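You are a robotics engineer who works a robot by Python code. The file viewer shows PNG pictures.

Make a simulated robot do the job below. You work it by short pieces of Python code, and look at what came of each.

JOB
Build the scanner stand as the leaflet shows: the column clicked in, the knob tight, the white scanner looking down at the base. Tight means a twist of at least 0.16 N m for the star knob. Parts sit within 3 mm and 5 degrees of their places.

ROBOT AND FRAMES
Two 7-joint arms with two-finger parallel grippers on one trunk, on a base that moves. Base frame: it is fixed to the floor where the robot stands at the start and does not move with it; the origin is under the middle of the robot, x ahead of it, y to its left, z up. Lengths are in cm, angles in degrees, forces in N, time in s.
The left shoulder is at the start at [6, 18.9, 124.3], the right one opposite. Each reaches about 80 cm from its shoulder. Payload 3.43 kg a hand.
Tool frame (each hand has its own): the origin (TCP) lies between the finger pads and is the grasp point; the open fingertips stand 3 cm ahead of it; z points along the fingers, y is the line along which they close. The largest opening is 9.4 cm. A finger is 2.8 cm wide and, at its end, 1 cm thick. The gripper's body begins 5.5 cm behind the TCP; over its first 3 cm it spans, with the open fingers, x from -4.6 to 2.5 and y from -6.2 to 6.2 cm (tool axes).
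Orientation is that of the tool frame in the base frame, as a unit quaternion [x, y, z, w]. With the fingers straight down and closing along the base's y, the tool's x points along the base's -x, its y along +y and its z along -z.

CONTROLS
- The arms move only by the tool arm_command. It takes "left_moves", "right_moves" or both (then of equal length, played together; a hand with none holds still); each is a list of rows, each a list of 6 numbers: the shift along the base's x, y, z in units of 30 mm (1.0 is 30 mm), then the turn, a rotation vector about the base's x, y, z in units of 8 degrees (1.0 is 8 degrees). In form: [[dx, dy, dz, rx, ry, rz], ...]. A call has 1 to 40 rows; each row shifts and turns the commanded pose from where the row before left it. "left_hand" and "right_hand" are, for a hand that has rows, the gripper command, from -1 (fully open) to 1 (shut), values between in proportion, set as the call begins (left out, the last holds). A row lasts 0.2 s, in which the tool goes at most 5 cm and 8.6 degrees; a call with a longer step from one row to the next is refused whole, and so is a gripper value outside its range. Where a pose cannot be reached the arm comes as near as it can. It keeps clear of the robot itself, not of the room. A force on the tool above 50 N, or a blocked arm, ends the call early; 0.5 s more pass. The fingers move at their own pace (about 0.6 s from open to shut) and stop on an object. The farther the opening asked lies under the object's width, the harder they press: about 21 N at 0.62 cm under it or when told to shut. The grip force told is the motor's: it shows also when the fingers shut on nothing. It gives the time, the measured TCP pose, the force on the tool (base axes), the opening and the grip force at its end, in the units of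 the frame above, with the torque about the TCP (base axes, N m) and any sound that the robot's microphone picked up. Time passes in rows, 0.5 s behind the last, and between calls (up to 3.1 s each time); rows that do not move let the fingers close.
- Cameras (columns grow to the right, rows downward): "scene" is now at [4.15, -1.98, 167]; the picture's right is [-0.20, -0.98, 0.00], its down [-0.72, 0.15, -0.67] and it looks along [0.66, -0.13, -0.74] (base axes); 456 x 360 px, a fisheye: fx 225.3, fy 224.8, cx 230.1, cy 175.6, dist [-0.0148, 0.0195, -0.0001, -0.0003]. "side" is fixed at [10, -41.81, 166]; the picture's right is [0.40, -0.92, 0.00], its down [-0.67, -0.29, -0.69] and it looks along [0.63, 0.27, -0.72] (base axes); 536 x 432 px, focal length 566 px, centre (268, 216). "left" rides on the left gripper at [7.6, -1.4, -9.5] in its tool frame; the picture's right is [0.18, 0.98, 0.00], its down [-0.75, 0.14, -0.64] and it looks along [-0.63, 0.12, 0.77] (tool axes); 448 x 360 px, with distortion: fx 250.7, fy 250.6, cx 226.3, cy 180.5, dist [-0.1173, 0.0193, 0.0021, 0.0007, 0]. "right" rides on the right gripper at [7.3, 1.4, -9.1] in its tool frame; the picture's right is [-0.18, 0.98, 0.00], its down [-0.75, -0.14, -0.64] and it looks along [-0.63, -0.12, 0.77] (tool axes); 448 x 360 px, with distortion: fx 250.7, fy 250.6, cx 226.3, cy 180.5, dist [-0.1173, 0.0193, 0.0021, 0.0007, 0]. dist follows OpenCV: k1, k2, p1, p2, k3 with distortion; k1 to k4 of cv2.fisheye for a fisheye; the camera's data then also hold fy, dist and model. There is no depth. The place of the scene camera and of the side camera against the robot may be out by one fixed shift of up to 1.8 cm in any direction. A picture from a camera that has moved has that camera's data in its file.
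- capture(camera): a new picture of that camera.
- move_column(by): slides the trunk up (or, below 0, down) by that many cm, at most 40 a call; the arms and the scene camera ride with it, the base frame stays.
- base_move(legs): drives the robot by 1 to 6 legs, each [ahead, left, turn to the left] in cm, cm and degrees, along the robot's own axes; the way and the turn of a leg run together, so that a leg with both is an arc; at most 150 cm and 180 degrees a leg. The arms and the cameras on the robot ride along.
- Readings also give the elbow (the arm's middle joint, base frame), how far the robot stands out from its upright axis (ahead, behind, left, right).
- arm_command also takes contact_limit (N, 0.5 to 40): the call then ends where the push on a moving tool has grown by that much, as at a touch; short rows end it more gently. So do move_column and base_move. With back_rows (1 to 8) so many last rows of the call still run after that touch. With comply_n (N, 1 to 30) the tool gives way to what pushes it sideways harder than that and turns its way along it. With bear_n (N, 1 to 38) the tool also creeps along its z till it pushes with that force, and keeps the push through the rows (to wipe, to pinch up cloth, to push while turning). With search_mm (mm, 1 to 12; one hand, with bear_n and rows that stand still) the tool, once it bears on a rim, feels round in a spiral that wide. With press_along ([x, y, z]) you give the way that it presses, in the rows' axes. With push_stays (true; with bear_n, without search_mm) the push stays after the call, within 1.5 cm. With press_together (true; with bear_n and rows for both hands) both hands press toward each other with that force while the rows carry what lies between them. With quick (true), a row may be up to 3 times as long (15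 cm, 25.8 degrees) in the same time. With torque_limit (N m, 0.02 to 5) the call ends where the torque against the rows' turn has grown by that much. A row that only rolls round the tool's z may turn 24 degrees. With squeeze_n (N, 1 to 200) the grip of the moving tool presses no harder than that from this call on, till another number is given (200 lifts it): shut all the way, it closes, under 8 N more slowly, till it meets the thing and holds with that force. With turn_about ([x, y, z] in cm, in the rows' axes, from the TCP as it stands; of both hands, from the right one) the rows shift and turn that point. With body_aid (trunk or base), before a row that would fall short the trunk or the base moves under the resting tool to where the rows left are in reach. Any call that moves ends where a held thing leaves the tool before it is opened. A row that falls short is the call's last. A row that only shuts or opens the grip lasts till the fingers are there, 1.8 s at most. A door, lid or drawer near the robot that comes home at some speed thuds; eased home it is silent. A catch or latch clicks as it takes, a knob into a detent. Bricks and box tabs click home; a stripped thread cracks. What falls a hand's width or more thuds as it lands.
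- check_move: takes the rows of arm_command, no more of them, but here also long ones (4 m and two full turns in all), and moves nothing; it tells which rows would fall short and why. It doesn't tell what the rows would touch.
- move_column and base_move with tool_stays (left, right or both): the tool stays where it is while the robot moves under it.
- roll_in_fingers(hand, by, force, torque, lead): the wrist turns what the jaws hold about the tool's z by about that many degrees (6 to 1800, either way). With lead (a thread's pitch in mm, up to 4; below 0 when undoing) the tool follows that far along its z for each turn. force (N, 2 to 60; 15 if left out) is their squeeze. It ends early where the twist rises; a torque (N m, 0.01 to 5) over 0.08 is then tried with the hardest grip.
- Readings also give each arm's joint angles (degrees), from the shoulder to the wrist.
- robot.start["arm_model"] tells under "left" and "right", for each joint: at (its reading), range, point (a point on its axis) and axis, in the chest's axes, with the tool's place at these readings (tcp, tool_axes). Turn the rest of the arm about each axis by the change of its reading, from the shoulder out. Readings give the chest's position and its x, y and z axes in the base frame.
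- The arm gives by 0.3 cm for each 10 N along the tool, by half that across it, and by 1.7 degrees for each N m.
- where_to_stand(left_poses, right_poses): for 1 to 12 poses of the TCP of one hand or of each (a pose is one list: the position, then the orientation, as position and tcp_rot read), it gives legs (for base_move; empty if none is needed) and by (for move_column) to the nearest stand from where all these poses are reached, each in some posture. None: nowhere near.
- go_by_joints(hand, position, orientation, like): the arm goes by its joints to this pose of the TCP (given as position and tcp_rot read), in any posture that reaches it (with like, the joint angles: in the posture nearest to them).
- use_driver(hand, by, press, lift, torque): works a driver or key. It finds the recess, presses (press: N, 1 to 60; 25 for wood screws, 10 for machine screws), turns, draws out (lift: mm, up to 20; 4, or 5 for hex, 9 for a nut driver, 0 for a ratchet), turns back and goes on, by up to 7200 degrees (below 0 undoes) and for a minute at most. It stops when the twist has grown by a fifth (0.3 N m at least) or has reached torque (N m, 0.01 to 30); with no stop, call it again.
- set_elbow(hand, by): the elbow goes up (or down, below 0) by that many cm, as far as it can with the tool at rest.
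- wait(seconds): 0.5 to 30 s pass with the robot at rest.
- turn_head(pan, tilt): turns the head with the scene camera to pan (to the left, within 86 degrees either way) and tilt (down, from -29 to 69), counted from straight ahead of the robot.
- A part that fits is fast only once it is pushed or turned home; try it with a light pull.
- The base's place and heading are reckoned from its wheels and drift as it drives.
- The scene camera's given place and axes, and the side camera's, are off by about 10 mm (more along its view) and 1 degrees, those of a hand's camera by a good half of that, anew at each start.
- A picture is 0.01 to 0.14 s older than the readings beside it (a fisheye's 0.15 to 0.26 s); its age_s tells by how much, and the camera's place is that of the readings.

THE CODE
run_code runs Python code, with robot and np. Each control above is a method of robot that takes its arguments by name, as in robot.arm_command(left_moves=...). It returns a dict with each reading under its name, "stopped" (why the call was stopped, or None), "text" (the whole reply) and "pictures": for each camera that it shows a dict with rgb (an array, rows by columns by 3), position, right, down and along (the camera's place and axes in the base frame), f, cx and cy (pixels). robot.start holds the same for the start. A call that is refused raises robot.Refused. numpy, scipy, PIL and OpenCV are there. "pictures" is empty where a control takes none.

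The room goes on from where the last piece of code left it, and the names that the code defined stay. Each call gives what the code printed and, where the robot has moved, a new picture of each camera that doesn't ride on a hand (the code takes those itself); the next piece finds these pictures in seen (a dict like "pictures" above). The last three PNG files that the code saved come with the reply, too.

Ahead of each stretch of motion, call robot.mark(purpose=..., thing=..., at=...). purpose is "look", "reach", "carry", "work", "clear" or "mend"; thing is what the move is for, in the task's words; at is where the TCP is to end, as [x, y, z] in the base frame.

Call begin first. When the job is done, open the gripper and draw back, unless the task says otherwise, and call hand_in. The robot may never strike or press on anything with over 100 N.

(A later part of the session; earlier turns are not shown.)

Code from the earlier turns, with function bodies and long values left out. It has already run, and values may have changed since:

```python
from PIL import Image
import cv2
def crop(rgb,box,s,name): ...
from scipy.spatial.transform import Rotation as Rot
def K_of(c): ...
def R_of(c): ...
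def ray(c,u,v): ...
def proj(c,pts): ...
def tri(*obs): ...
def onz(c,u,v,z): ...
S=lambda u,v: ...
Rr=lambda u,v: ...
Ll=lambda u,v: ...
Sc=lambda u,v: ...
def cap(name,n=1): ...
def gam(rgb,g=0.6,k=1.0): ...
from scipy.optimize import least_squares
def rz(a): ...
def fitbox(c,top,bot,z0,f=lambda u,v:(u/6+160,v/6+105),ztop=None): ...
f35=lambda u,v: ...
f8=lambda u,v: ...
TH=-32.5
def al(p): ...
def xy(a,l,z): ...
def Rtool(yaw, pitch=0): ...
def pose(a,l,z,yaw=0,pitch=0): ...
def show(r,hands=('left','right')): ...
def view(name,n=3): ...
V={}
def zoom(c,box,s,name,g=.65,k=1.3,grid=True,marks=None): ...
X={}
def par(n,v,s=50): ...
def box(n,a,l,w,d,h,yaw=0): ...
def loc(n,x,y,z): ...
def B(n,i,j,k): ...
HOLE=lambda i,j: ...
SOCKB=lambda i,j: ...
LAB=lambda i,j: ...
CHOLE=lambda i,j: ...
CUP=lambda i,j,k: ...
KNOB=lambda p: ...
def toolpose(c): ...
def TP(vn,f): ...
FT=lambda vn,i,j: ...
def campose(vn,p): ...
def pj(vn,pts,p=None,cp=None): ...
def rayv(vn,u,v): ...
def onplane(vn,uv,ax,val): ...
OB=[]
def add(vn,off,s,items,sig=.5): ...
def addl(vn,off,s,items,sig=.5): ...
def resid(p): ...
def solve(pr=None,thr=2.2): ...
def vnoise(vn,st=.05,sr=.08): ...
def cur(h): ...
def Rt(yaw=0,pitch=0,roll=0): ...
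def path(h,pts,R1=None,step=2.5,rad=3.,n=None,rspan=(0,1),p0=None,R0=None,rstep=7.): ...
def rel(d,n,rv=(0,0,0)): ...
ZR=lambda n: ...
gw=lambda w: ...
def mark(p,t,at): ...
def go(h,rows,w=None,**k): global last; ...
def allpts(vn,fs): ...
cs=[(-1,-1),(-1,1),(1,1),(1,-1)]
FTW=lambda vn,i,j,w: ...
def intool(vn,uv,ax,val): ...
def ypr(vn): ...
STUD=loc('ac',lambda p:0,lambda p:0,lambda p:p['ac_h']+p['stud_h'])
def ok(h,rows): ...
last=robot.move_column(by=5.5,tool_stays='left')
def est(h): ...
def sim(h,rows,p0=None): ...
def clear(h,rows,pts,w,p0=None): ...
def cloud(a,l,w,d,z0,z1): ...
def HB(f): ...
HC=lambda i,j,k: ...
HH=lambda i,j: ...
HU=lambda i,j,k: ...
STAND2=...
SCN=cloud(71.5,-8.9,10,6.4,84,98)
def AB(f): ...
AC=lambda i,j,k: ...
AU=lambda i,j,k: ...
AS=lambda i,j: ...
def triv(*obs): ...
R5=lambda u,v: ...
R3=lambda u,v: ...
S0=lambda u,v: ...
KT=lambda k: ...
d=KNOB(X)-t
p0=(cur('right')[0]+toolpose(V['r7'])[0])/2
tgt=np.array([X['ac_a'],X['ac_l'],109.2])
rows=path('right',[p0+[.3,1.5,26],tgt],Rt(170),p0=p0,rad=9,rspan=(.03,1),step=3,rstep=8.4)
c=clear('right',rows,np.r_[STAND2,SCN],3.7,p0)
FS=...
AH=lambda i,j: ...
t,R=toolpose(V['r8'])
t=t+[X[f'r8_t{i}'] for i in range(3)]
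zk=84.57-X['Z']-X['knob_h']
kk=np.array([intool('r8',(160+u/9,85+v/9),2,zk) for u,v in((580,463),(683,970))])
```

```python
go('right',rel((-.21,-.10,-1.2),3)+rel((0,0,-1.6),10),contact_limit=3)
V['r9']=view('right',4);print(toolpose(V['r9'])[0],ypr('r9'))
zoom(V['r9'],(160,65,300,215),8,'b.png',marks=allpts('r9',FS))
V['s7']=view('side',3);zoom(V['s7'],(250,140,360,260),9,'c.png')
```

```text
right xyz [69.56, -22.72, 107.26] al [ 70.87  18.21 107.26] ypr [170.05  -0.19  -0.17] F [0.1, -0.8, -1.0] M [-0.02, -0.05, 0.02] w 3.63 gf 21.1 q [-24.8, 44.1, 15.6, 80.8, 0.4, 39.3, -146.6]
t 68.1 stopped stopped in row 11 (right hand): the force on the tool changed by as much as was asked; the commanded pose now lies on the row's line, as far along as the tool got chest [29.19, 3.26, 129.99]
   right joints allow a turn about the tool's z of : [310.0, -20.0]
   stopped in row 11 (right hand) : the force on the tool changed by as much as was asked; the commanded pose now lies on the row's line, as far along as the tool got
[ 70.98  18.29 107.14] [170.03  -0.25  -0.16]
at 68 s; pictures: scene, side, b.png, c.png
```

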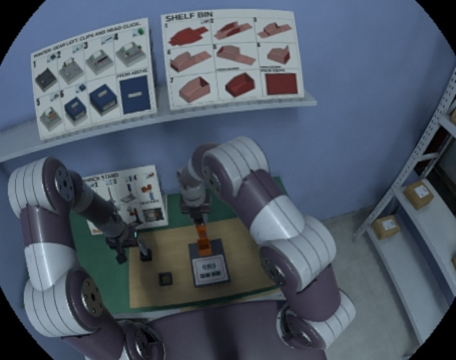

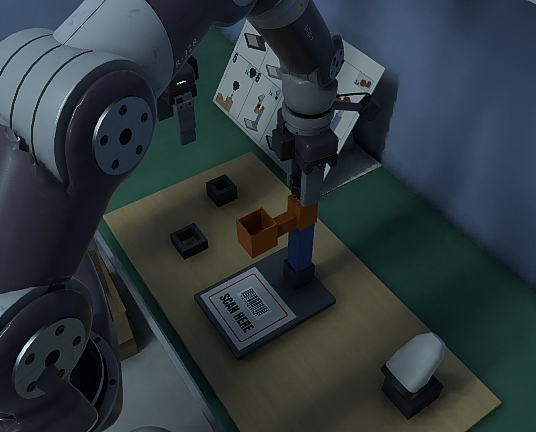

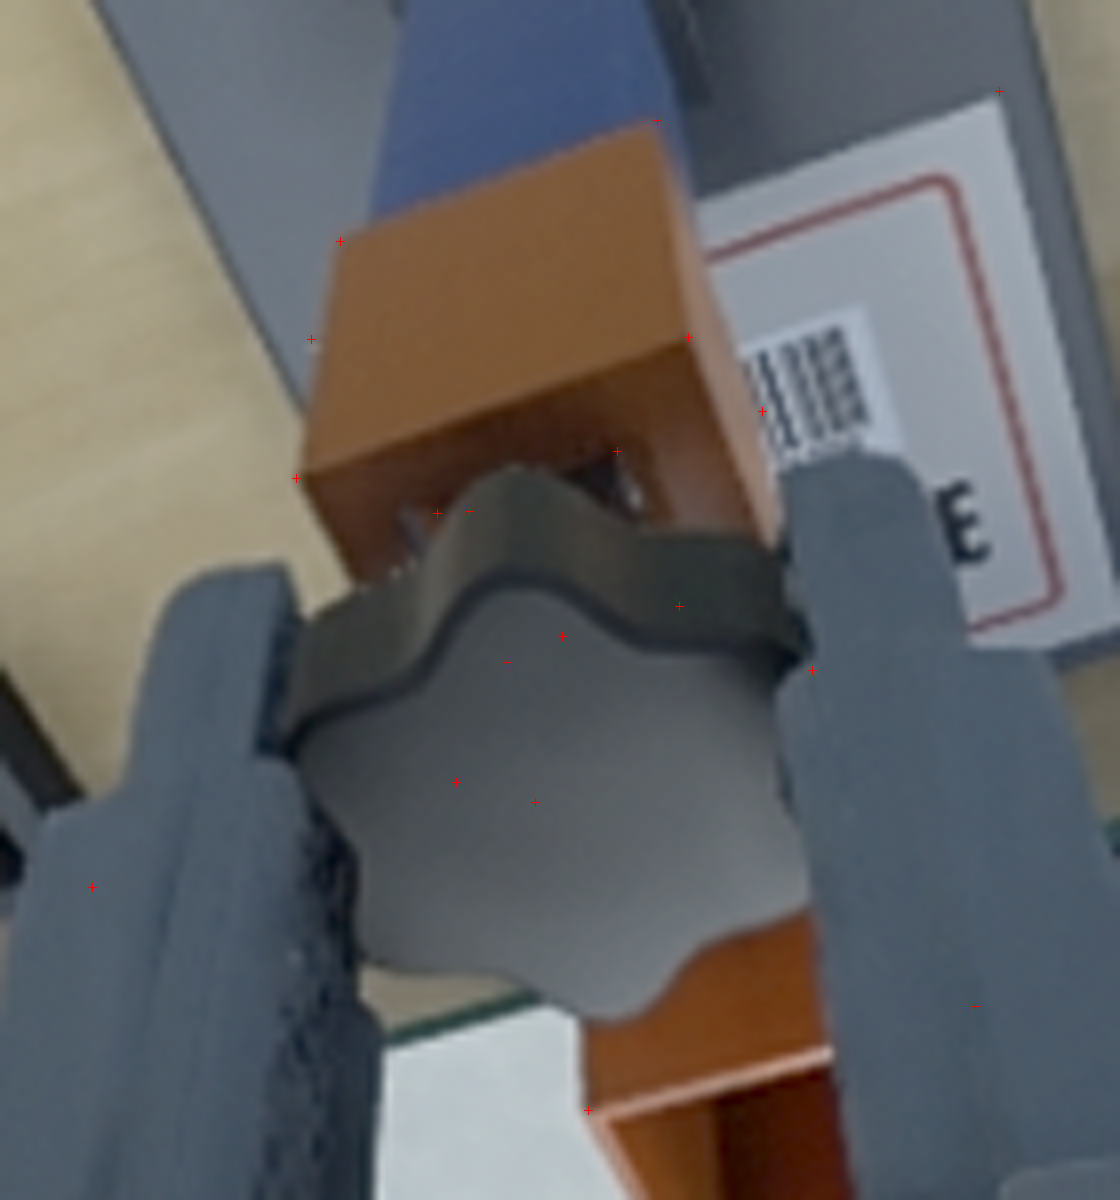

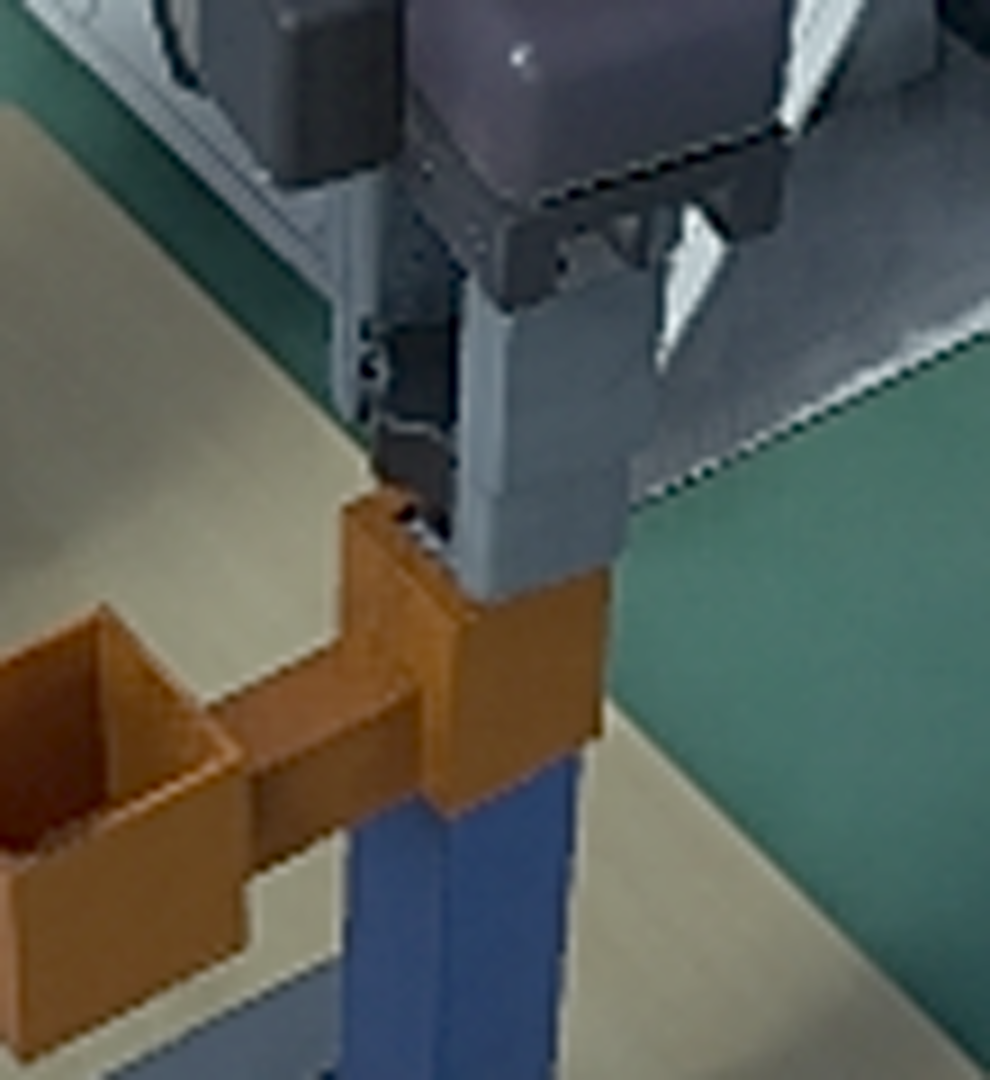

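```python
mark('work','star knob',(71.0,18.27,106.5))
go('right',rel((0,0,0),15,(0,0,-300)),bear_n=4,torque_limit=.15)
print(last['text'])
V['r10']=view('right',4);print(toolpose(V['r10'])[0],ypr('r10'))
zoom(V['r10'],(160,65,300,215),8,'b.png',marks=allpts('r10',FS))
V['s8']=view('side',3);zoom(V['s8'],(250,140,360,260),9,'c.png')
```

```text
right xyz [69.61, -22.79, 107.09] al [ 70.95  18.18 107.09] ypr [-130.01   -0.1    -0.13] F [1.4, -1.5, 5.3] M [0.01, 0.0, 0.03] w 3.63 gf 20.9 q [-24.8, 43.2, 18.2, 78.9, 0.0, 39.9, 153.8]
t 71.6 stopped None chest [29.18, 3.32, 130.04]
   right joints allow a turn about the tool's z of : [10.0, -320.0]
time_s: 71.6
left_position: [74.79, 2.3, 107.89]
left_tcp_rot: [0.282, 0.96, -0.002, 0.0]
left_ft_force: [-0.1, -0.2, -0.1]
left_moment: [-0.02, -0.02, -0.01]
left_grip_width: 6.98
left_gripper_force: 0.1
left_joint angles: [9.5, 21.9, 27.3, 110.0, 0.6, 20.6, -9.4]
left_elbow: [62.94, 7.32, 152.5]
right_position: [69.61, -22.79, 107.09]
right_tcp_rot: [0.988, 0.152, -0.001, -0.001]
right_ft_force: [1.4, -1.5, 5.3]
right_moment: [0.01, 0.0, 0.03]
right_grip_width: 3.63
right_gripper_force: 20.9
right_joint angles: [-24.8, 43.2, 18.2, 78.9, 0.0, 39.9, 153.8]
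right_elbow: [49.8, -19.82, 146.18]
right joints allow a turn about the tool's z of: [10.0, -320.0]
trunk travel left (down, up): [-87.3, 11.7]
robot x, y, heading: [28.62, 3.68, -33.5]
stands out: [57.0, 26.3, 29.4, 27.5]
chest position: [29.18, 3.32, 130.04]
chest axes: [[0.8335, -0.5525, -0.0018], [0.5525, 0.8335, -0.0006], [0.0019, -0.0005, 1.0]]
head pan, tilt: [-11.4, 47.6]
[ 70.98  18.29 107.07] [-130.26   -0.07   -0.12]
at 72 s; pictures: scene, side, b.png, c.png
```

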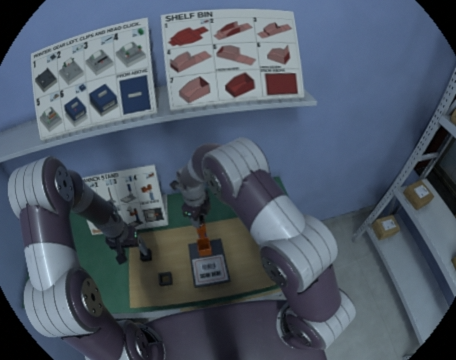

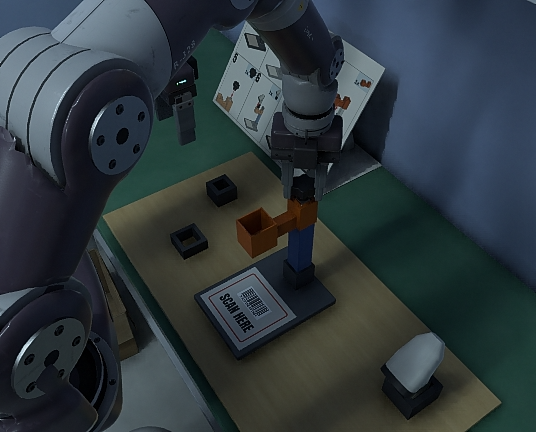

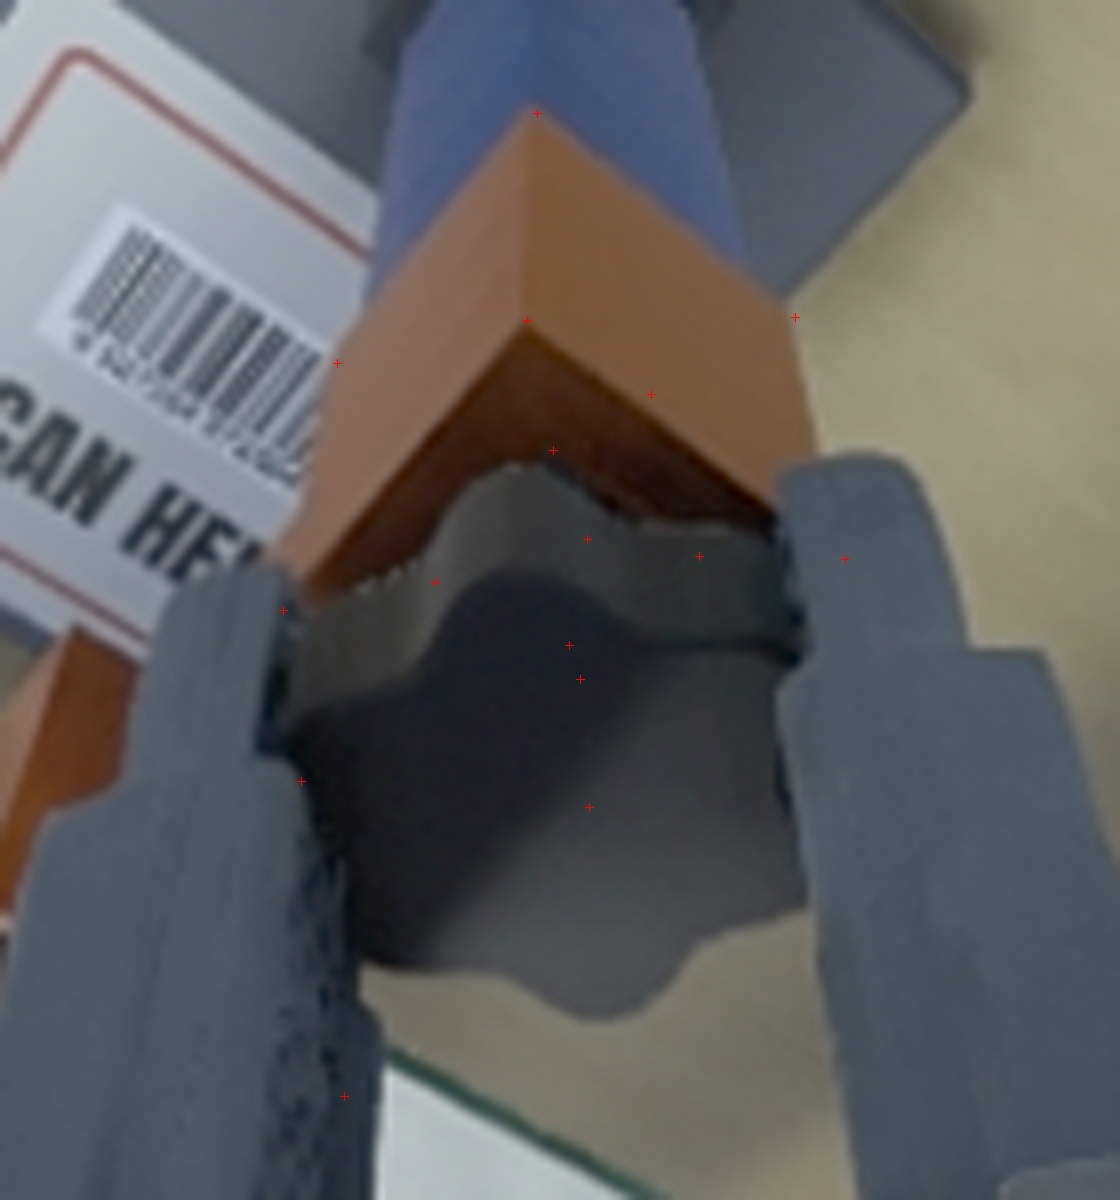

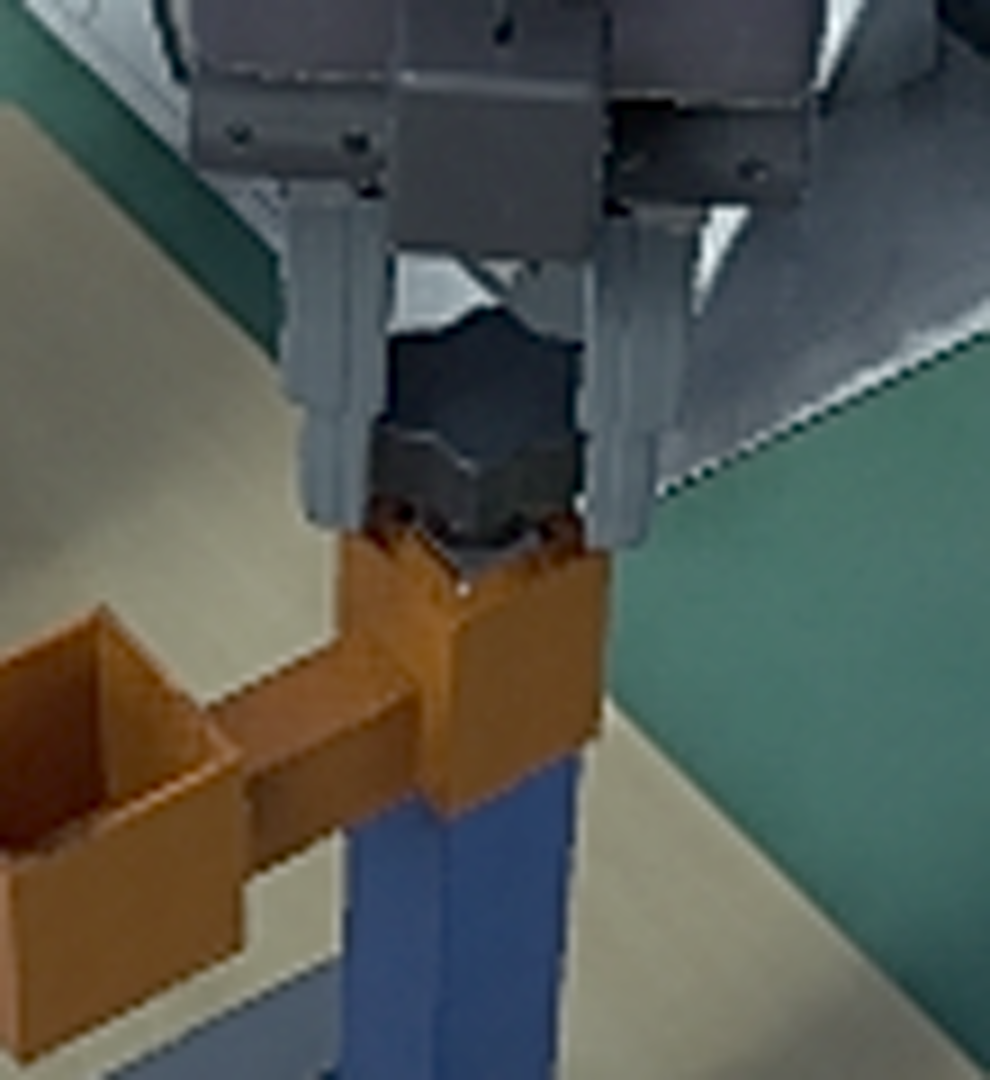

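```python
go('right',rel((0,0,.18),2)+ZR(3))
```

```text
right xyz [69.6, -22.79, 107.09] al [ 70.95  18.18 107.09] ypr [-130.01   -0.1    -0.13] F [2.5, -1.2, -0.6] M [0.01, -0.05, -0.04] w 3.63 gf 20.8 q [-24.8, 43.0, 18.3, 79.1, 0.0, 39.8, 153.8]
t 72.7 stopped None chest [29.2, 3.28, 130.15]
   left_mean force : [-0.08, 0.17, -0.21]
   right_mean force : [1.85, -1.6, -0.32]
   right joints allow a turn about the tool's z of : [10.0, -320.0]
at 73 s; pictures: scene, side
```

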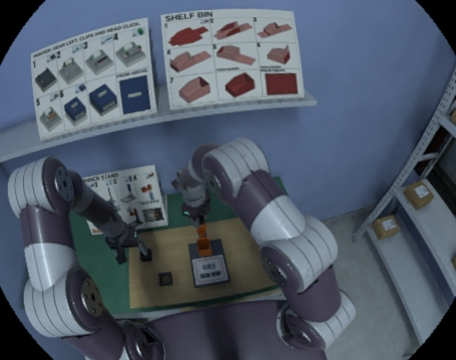

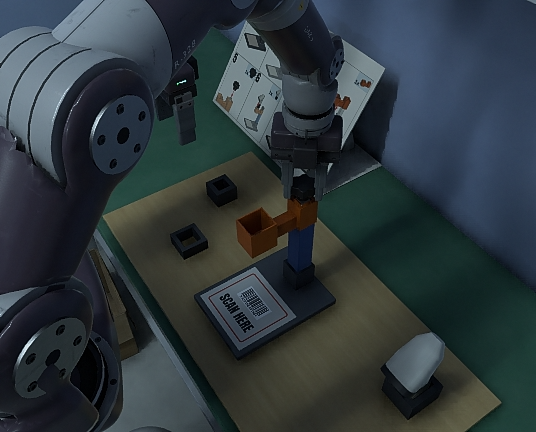

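```python
go('right',rel((.05,0,.13),1)+ZR(3))
```

```text
right xyz [69.62, -22.8, 107.09] al [ 70.97  18.18 107.09] ypr [-130.01   -0.21   -0.15] F [0.9, -0.6, -5.6] M [0.0, -0.05, -0.03] w 3.63 gf 21.2 q [-24.8, 43.0, 18.2, 79.0, 0.1, 39.9, 153.7]
t 73.6 stopped None chest [29.22, 3.29, 130.15]
   left_mean force : [0.22, -0.16, 0.42]
   right_mean force : [1.16, -0.27, -5.15]
   right joints allow a turn about the tool's z of : [10.0, -320.0]
at 74 s; pictures: scene, side
```

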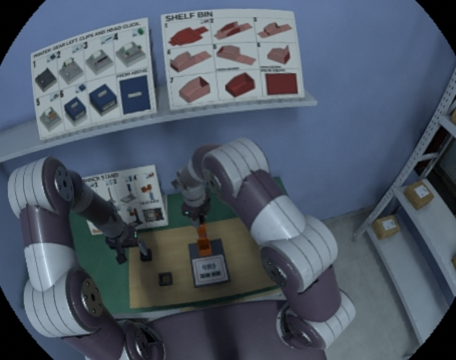

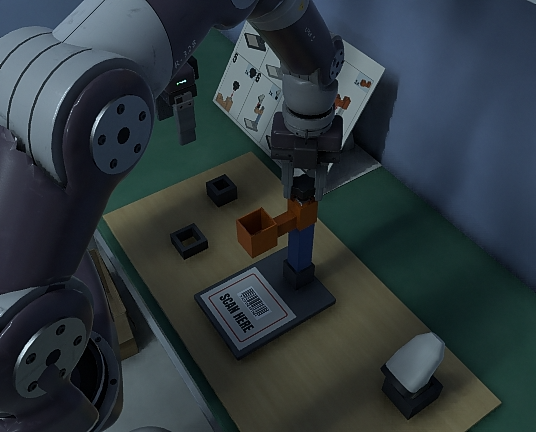

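```python
def q(h,rows,w=None,**k):
    global last
    a={h+'_moves':[[float(v) for v in r] for r in rows]}
    if w is not None: a[h+'_hand']=gw(w)
    last=robot.arm_command(**a,**k);r=last
    R=Rot.from_quat(r[h+'_tcp_rot']); e=(Rot.from_euler('z',-TH,degrees=True)*R*Rot.from_quat([0,1,0,0]).inv()).as_euler('ZYX',degrees=True)
    print(r['time_s'],al(r[h+'_position']),e,'F',al(r.get(h+'_mean force',r[h+'_ft_force'])),'M',r[h+'_moment'],'w',r[h+'_grip_width'],r['stopped'],r.get('heard'));return r
def regrip(back=300,dz=0):
    q('right',ZR(1),w=5.2)
    assert last['right_grip_width']>4.9
    q('right',rel((0,0,dz),int(np.ceil(back/23.5)),(0,0,back)) if dz==0 else rel((0,0,dz),1,(0,0,8))+rel((0,0,0),int(np.ceil((back-8)/23.5)),(0,0,back-8)))
    assert last['stopped'] is None
    q('right',ZR(1),w=0)
regrip(dz=-.14)
q('right',rel((0,0,0),15,(0,0,-300)),bear_n=2,torque_limit=.1)
print(est('right'))
if last['stopped'] is None and est('right')[2]>106.85:
    regrip(dz=.05)
    q('right',rel((0,0,0),15,(0,0,-300)),bear_n=2,torque_limit=.1)
    print(est('right'))
V['r11']=view('right',4)
zoom(V['r11'],(160,65,300,215),8,'b.png',marks=allpts('r11',FS))
V['s9']=view('side',3);zoom(V['s9'],(250,140,360,260),9,'c.png')
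```

```text
74.6 [ 70.96  18.19 107.12] [-130.01   -0.21   -0.15] F [-0.07 -0.07 -0.23] M [-0.04, -0.01, 0.04] w 5.19 None None
77.8 [ 70.78  18.14 107.25] [170.05  -0.23  -0.28] F [-0.58  0.34  0.6 ] M [-0.02, -0.01, 0.01] w 5.19 None None
78.4 [ 70.77  18.15 107.26] [169.94  -0.3   -0.13] F [ 0.55  0.5  -0.27] M [-0.04, -0.01, 0.03] w 3.63 None None
81.9 [ 70.91  18.1  107.06] [-130.25   -0.44   -0.18] F [-0.32 -2.1   3.4 ] M [0.02, -0.06, 0.05] w 3.63 None None
[ 70.88  18.23 107.06]
82.6 [ 70.87  18.25 107.07] [-129.89   -0.32   -0.17] F [ 0.13 -0.54  0.57] M [0.01, 0.0, -0.03] w 5.21 None None
85.9 [ 70.79  18.12 107.02] [170.05   0.17  -0.19] F [ 0.58  0.02 -0.6 ] M [0.01, 0.01, 0.01] w 5.21 None None
87.0 [ 70.8   18.19 107.05] [170.05   0.     0.  ] F [0.22 1.5  0.12] M [0.04, -0.08, -0.05] w 3.62 None None
90.5 [ 70.84  18.1  106.96] [-129.89   -0.24    0.08] F [ 2.68 -3.27  2.1 ] M [-0.02, -0.01, 0.03] w 3.62 None None
[ 70.82  18.16 106.89]
at 90 s; pictures: scene, side, b.png, c.png
```

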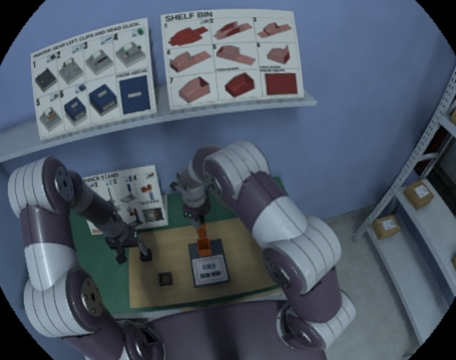

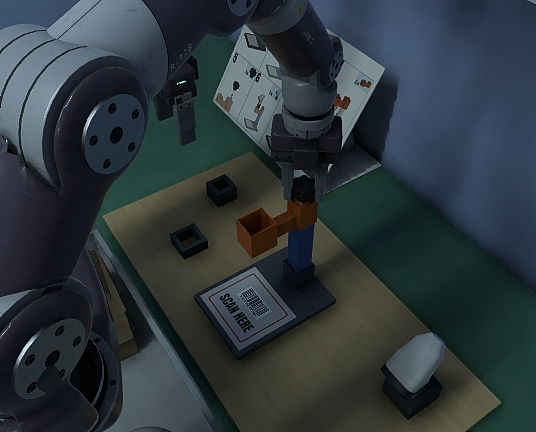

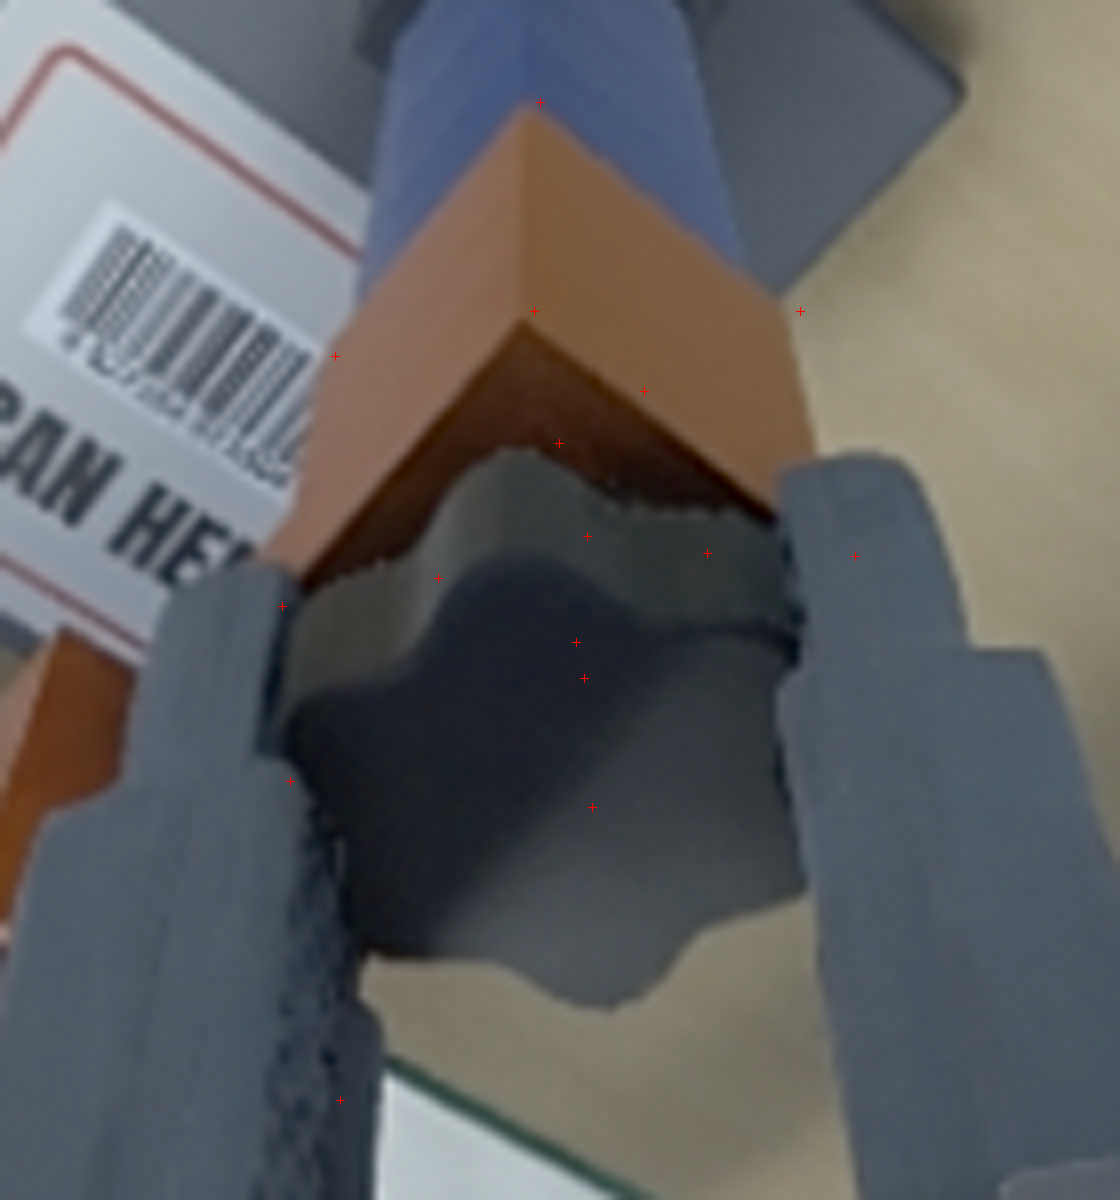

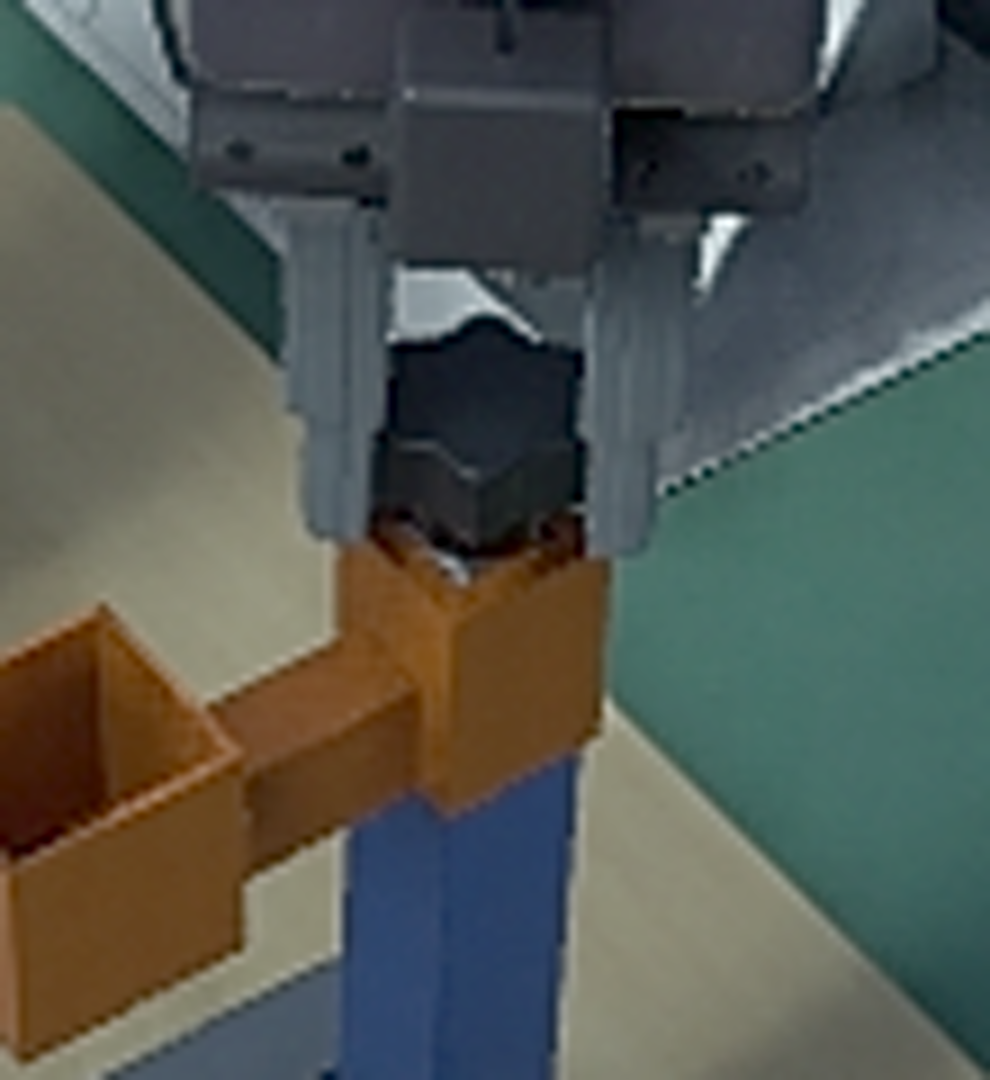

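```python
def regrip(back=300,d=(0,0,0)):
    q('right',ZR(1),w=5.2)
    assert last['right_grip_width']>4.9
    q('right',rel(d,1,(0,0,8))+rel((0,0,0),int(np.ceil((back-8)/23.5)),(0,0,back-8)))
    assert last['stopped'] is None
    q('right',ZR(1),w=0)
regrip(d=(.13,.03,-.08))
q('right',rel((0,0,0),20,(0,0,-300)),bear_n=2,torque_limit=.1)
if last['stopped'] is None:
    regrip()
    q('right',rel((0,0,0),25,(0,0,-300)),bear_n=2,torque_limit=.1)
print(est('right'))
V['r12']=view('right',4)
zoom(V['r12'],(160,65,300,215),8,'b.png',marks=allpts('r12',FS))
V['s10']=view('side',3);zoom(V['s10'],(250,140,360,260),9,'c.png')
```

```text
91.4 [ 70.85  18.1  106.98] [-129.89   -0.34   -0.05] F [ 0.28 -0.29 -0.34] M [0.01, -0.01, 0.01] w 5.21 None None
94.7 [ 70.93  18.19 106.61] [170.19  -0.19  -0.17] F [-0.28  1.    0.5 ] M [-0.01, 0.0, 0.01] w 5.21 None None
95.2 [ 70.92  18.17 106.63] [169.94  -0.19  -0.17] F [-0.28 -0.27  0.03] M [-0.02, -0.04, 0.03] w 3.62 None None
99.7 [ 70.94  18.26 106.42] [-130.36   -0.31   -0.28] F [ 0.61 -1.51  1.6 ] M [0.0, -0.09, 0.04] w 3.62 None None
100.4 [ 70.87  18.31 106.52] [-130.01   -0.44   -0.18] F [-0.01 -0.62 -0.2 ] M [0.01, 0.01, 0.03] w 5.23 None None
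103.7 [ 70.86  18.2  106.55] [170.15  -0.23  -0.28] F [ 0.3  -0.28 -0.3 ] M [-0.01, -0.01, 0.02] w 5.23 None None
104.6 [ 70.91  18.23 106.61] [169.68  -0.3   -0.13] F [0.23 0.15 0.17] M [-0.02, 0.0, 0.03] w 3.59 None None
109.1 [ 70.94  18.23 106.55] [-52.72  -0.24  -0.09] F [ 1.46  0.69 -0.3 ] M [0.01, -0.04, -0.19] w 3.59 stopped in row 20 (right hand): the torque grew by the amount asked; the commanded pose is now the measured one None
[ 70.91  18.17 106.48]
at 109 s; pictures: scene, side, b.png, c.png
```

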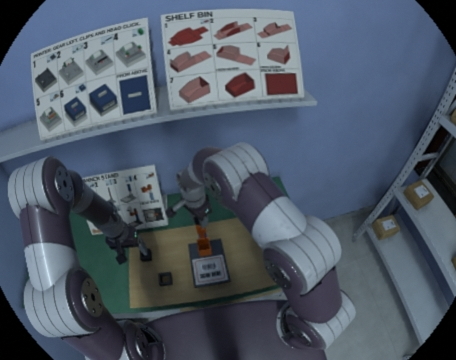

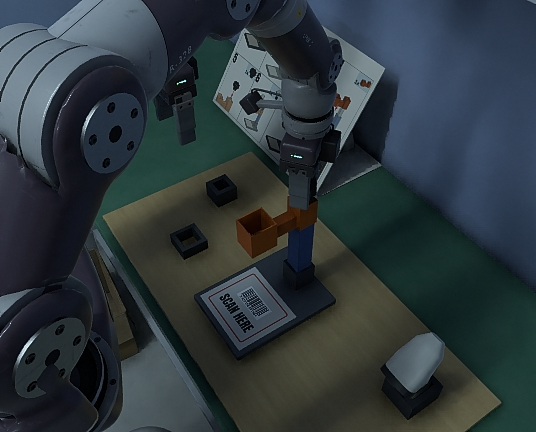

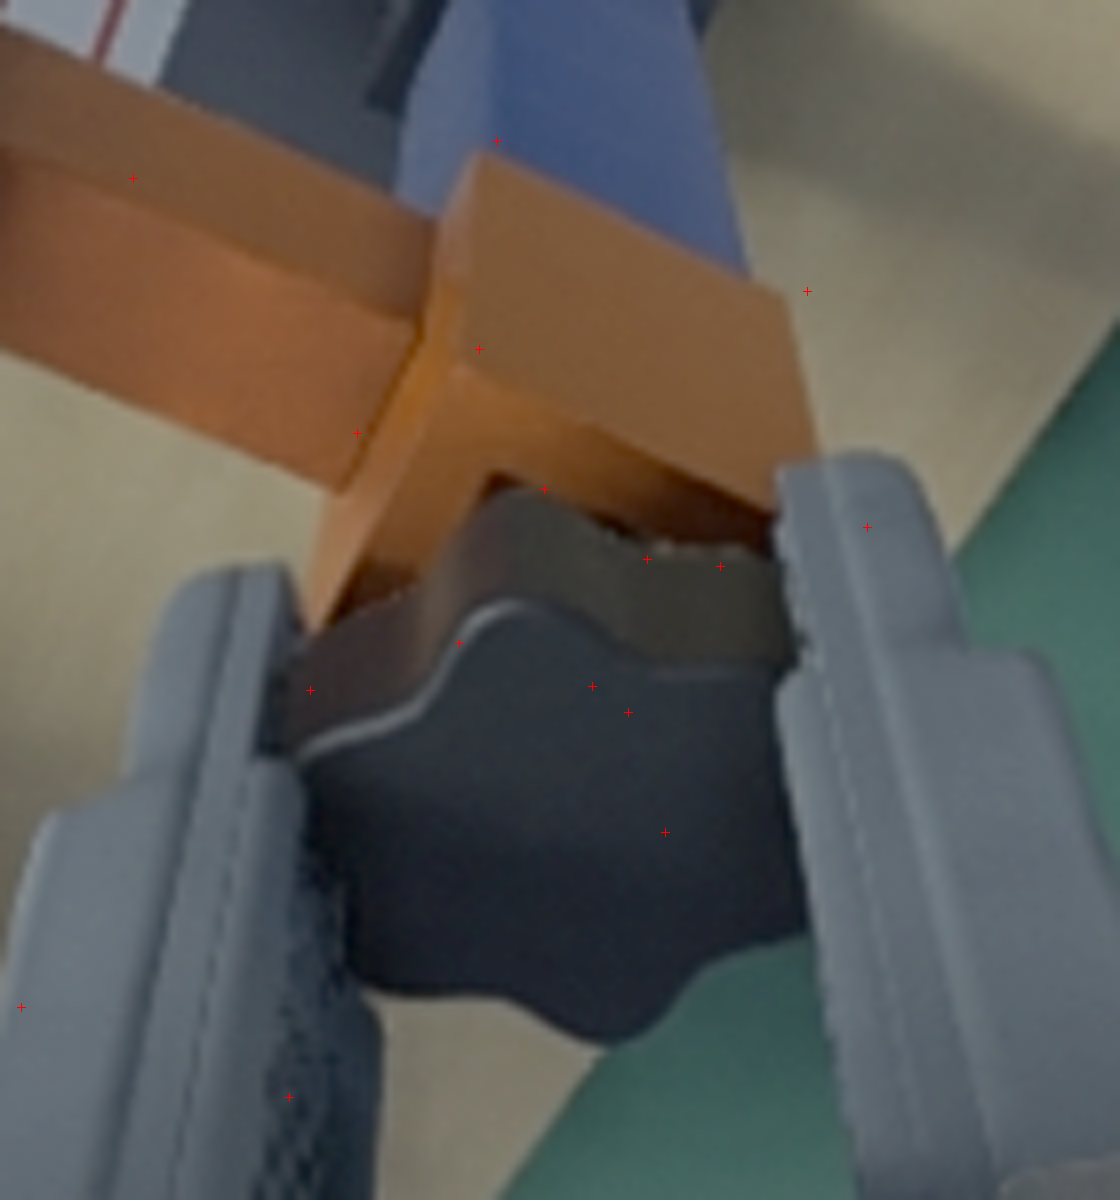

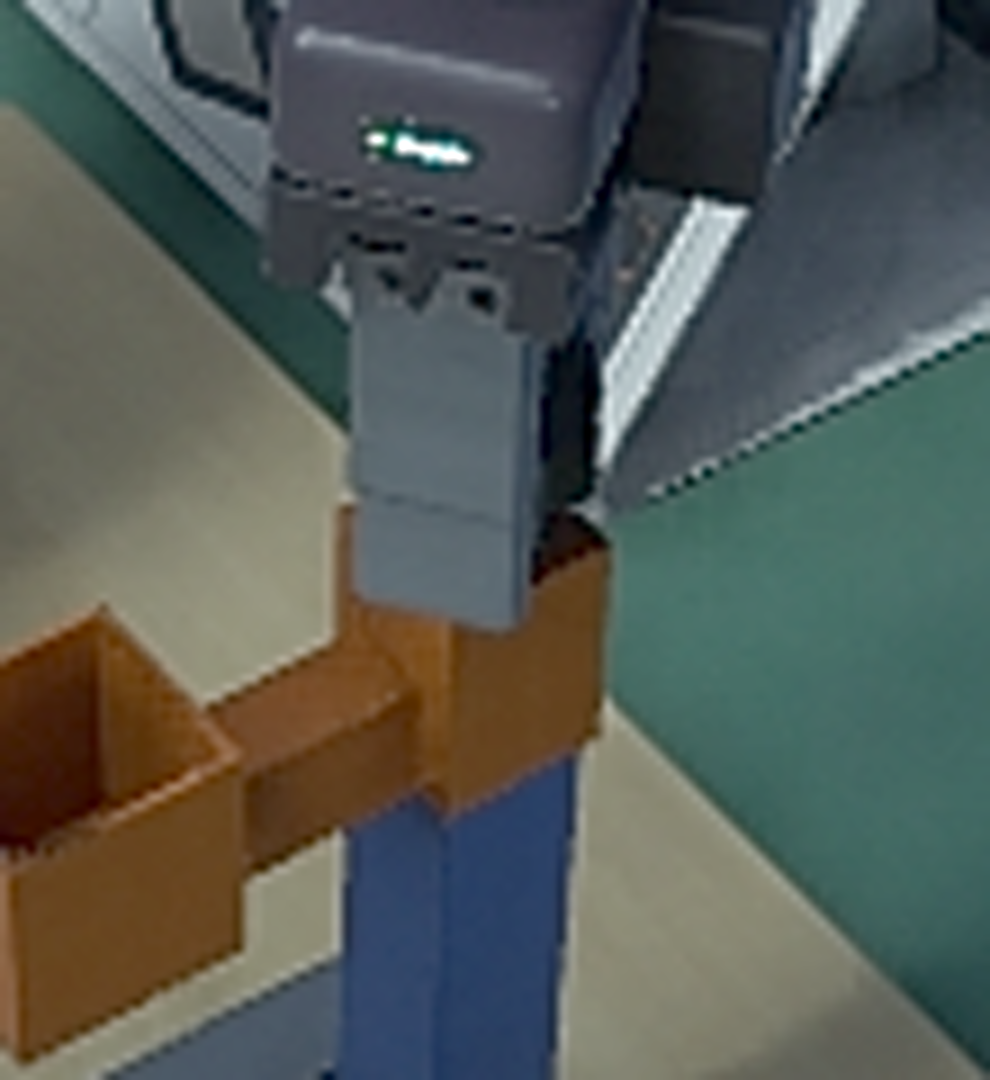

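```python
q('right',rel((0,0,0),3,(0,0,-3))+ZR(1))
V['s11']=view('side',3)
a=cv2.resize(gam(V['s9']['rgb'],.65,1.3)[180:370,185:345],None,fx=4,fy=4,interpolation=cv2.INTER_CUBIC)
b=cv2.resize(gam(V['s11']['rgb'],.65,1.3)[180:370,185:345],None,fx=4,fy=4,interpolation=cv2.INTER_CUBIC)
Image.fromarray(np.hstack([a,b])).save('a.png')
def plate_shift(v0,v1):
    g0=cv2.cvtColor(V[v0]['rgb'],cv2.COLOR_RGB2GRAY);g1=cv2.cvtColor(V[v1]['rgb'],cv2.COLOR_RGB2GRAY)
    m=np.zeros_like(g0);cv2.fillConvexPoly(m,allpts(v0,[LAB(i,j) for i,j in cs]).astype(np.int32),255)
    g1=np.clip(g1*(g0[m>0].mean()/g1[m>0].mean()),0,255).astype(np.uint8)
    p=cv2.goodFeaturesToTrack(g0,60,.02,3,mask=m);p1,st,_=cv2.calcOpticalFlowPyrLK(g0,g1,p,None,winSize=(13,13))
    A=np.array([onplane(v0,u[0]+.5,2,82.3)[:2] for u in p]);Bq=np.array([onplane(v0,u[0]+.5,2,82.3)[:2] for u in p1])
    c=np.array([X['sock_a'],X['sock_l']])
    s=least_squares(lambda x:((A-c)@rz(x[2])[:2,:2].T+c+x[:2]-Bq).ravel(),[0,0,0],loss='soft_l1',f_scale=.03);return s.x
print(plate_shift('s5','s9'),plate_shift('s5','s10'),plate_shift('s5','s11'))
```

```text
110.5 [ 70.94  18.24 106.55] [-55.23  -0.24  -0.09] F [ 2.4  -1.91 -0.4 ] M [-0.04, -0.05, 0.18] w 3.59 None None
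[-0.01 -0.01 -0.03] [-0.01 -0.01 -0.05] [-0.01 -0.01 -0.05]
at 111 s; pictures: scene, side, a.png
```

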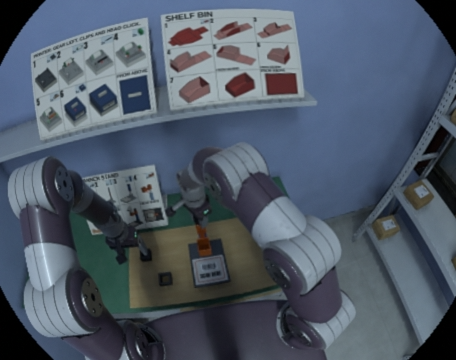

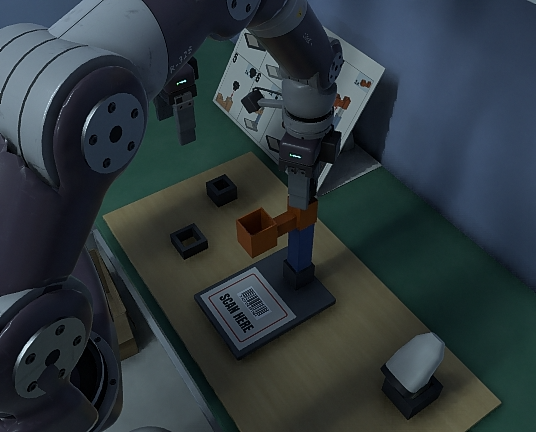

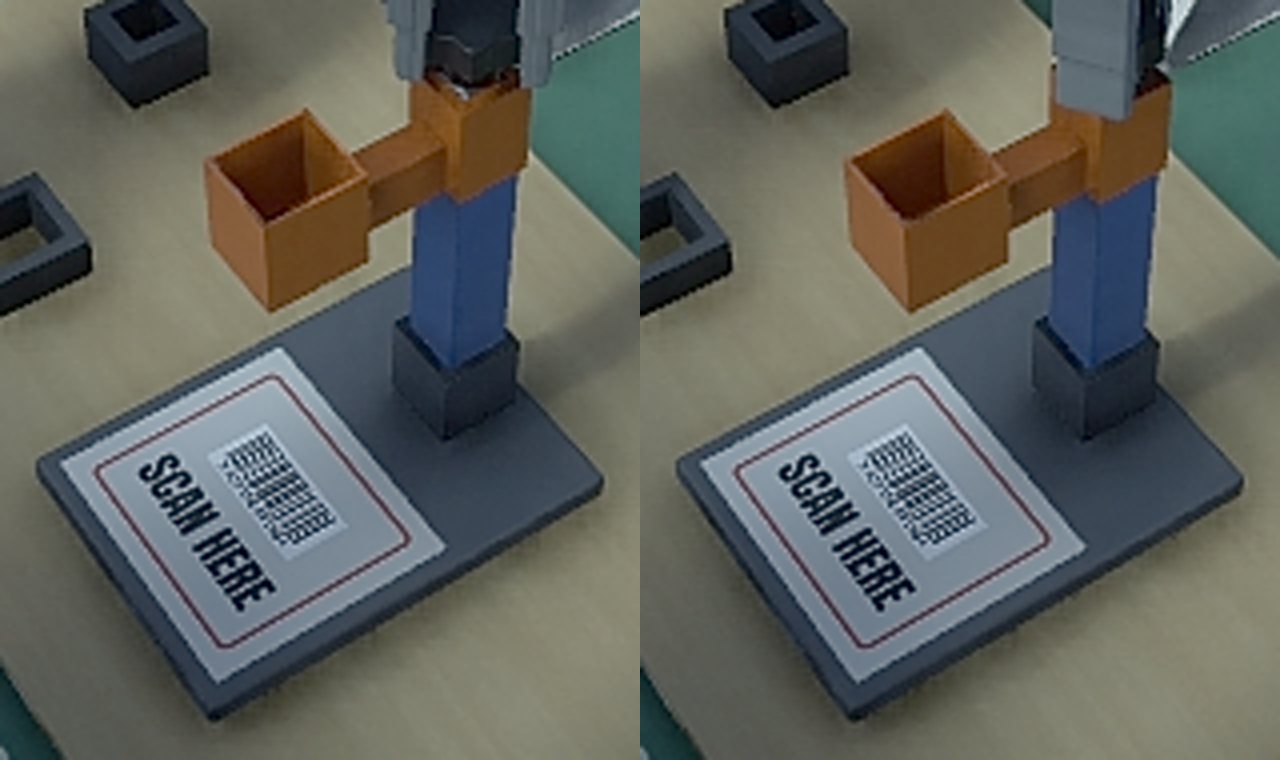

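```python
for i in range(4):
    q('right',rel((0,0,0),3,(0,0,-6)))
    if last['right_moment'][2]>=.27 or last['stopped'] or last.get('heard'): break
V['s12']=view('side',3);print(plate_shift('s5','s12'))
V['r13']=view('right',4)
zoom(V['r13'],(160,65,300,215),6,'b.png')
```

```text
111.5 [ 70.93  18.24 106.55] [-60.99  -0.25  -0.07] F [ 3.38 -1.76  0.  ] M [-0.01, -0.06, 0.25] w 3.59 None None
112.5 [ 70.93  18.21 106.55] [-66.74  -0.25  -0.06] F [ 2.45  1.56 -0.4 ] M [0.02, -0.03, 0.29] w 3.59 None None
[-0.01 -0.02 -0.05]
at 112 s; pictures: scene, side, b.png
```

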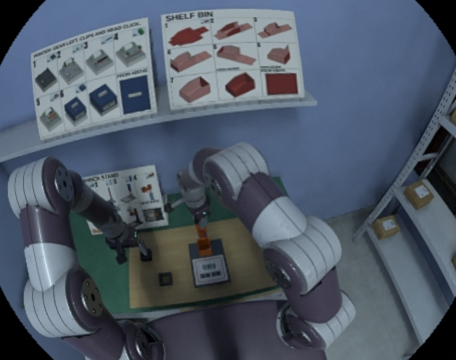

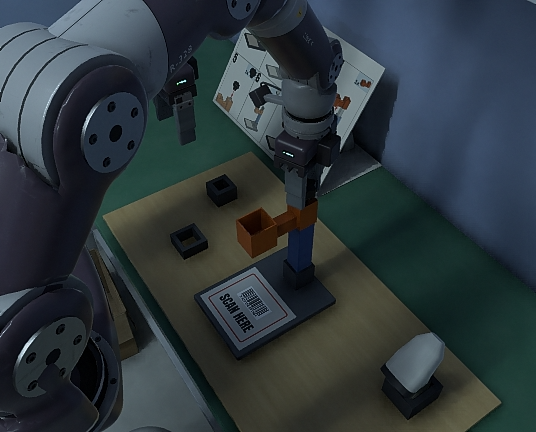

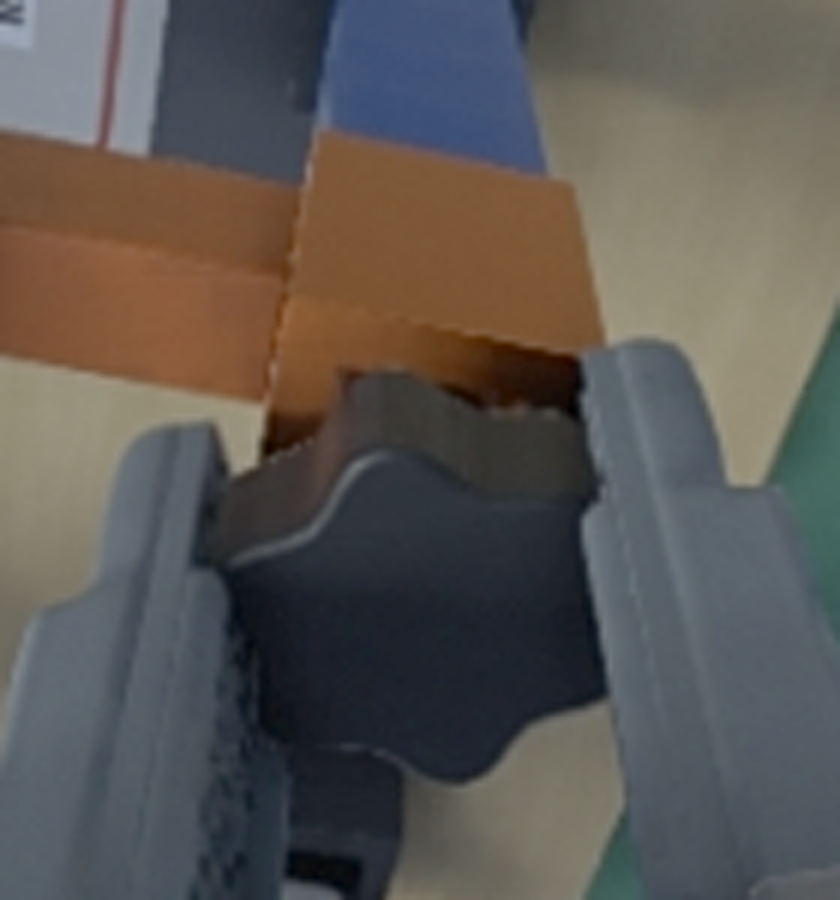

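```python
STAND3=np.r_[STAND2,cloud(71.05,18.25,3.2,3.2,103,105.7)]
SCN=np.r_[cloud(71.3,-8.8,8.8,5.9,87,93),cloud(73.5,-8.8,4,4.5,93,96)]
mark('clear','star knob',(70.9,18.2,111))
go('right',ZR(1),w=8.6)
p0=est('right')
rows=path('right',[p0+[0,0,5],(70.8,-8.78,109.5),(71.2,-8.78,100.5)],Rt(-.25),p0=p0,rad=[2.6,6],rspan=(.08,.85),step=3.2,rstep=8.3)
c=clear('right',rows,np.r_[STAND3,SCN],8.6,p0);print(len(rows),c)
if min(v[0] for v in c.values())>.8 and ok('right',rows):
    mark('reach','white scanner',(71.7,-8.78,91.2))
    go('right',rows)
    V['r14']=view('right',4);print(toolpose(V['r14'])[0],ypr('r14'))
    zoom(V['r14'],(100,0,448,260),4,'a.png',marks=allpts('r14',FS))
    V['s13']=view('side',4);zoom(V['s13'],(225,160,335,300),8,'c.png')
```

```text
right xyz [69.55, -22.82, 106.45] al [ 70.92  18.12 106.45] ypr [-67.48  -0.34  -0.13] F [0.5, 0.6, -0.4] M [0.0, -0.05, 0.02] w 8.55 gf 0.1 q [-24.9, 40.5, 25.6, 73.4, -0.4, 40.5, 91.5]
t 113.9 stopped None chest [29.18, 3.35, 130.07]
   left_mean force : [-0.17, 0.12, -0.14]
   right_mean force : [0.27, 0.01, -0.58]
   right joints allow a turn about the tool's z of : [80.0, -260.0]
14 {'f+': (1.75, 1), 'f-': (1.25, 0), 'body': (6.64, 0), 'cam': (8.27, 0)}
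check: every row is in reach
right xyz [55.3, -45.46, 100.46] al [ 71.07  -8.63 100.46] ypr [-0.38  0.35  0.37] F [0.4, -0.6, 0.2] M [0.0, -0.03, 0.03] w 8.55 gf 0.1 q [9.9, 42.9, 31.0, 76.1, 0.7, 30.2, -11.3]
t 117.8 stopped None chest [29.22, 3.26, 130.12]
   right joints allow a turn about the tool's z of : [180.0, -160.0]
[ 71.24  -8.79 100.49] [-0.24  0.25  0.31]
at 118 s; pictures: scene, side, a.png, c.png
```

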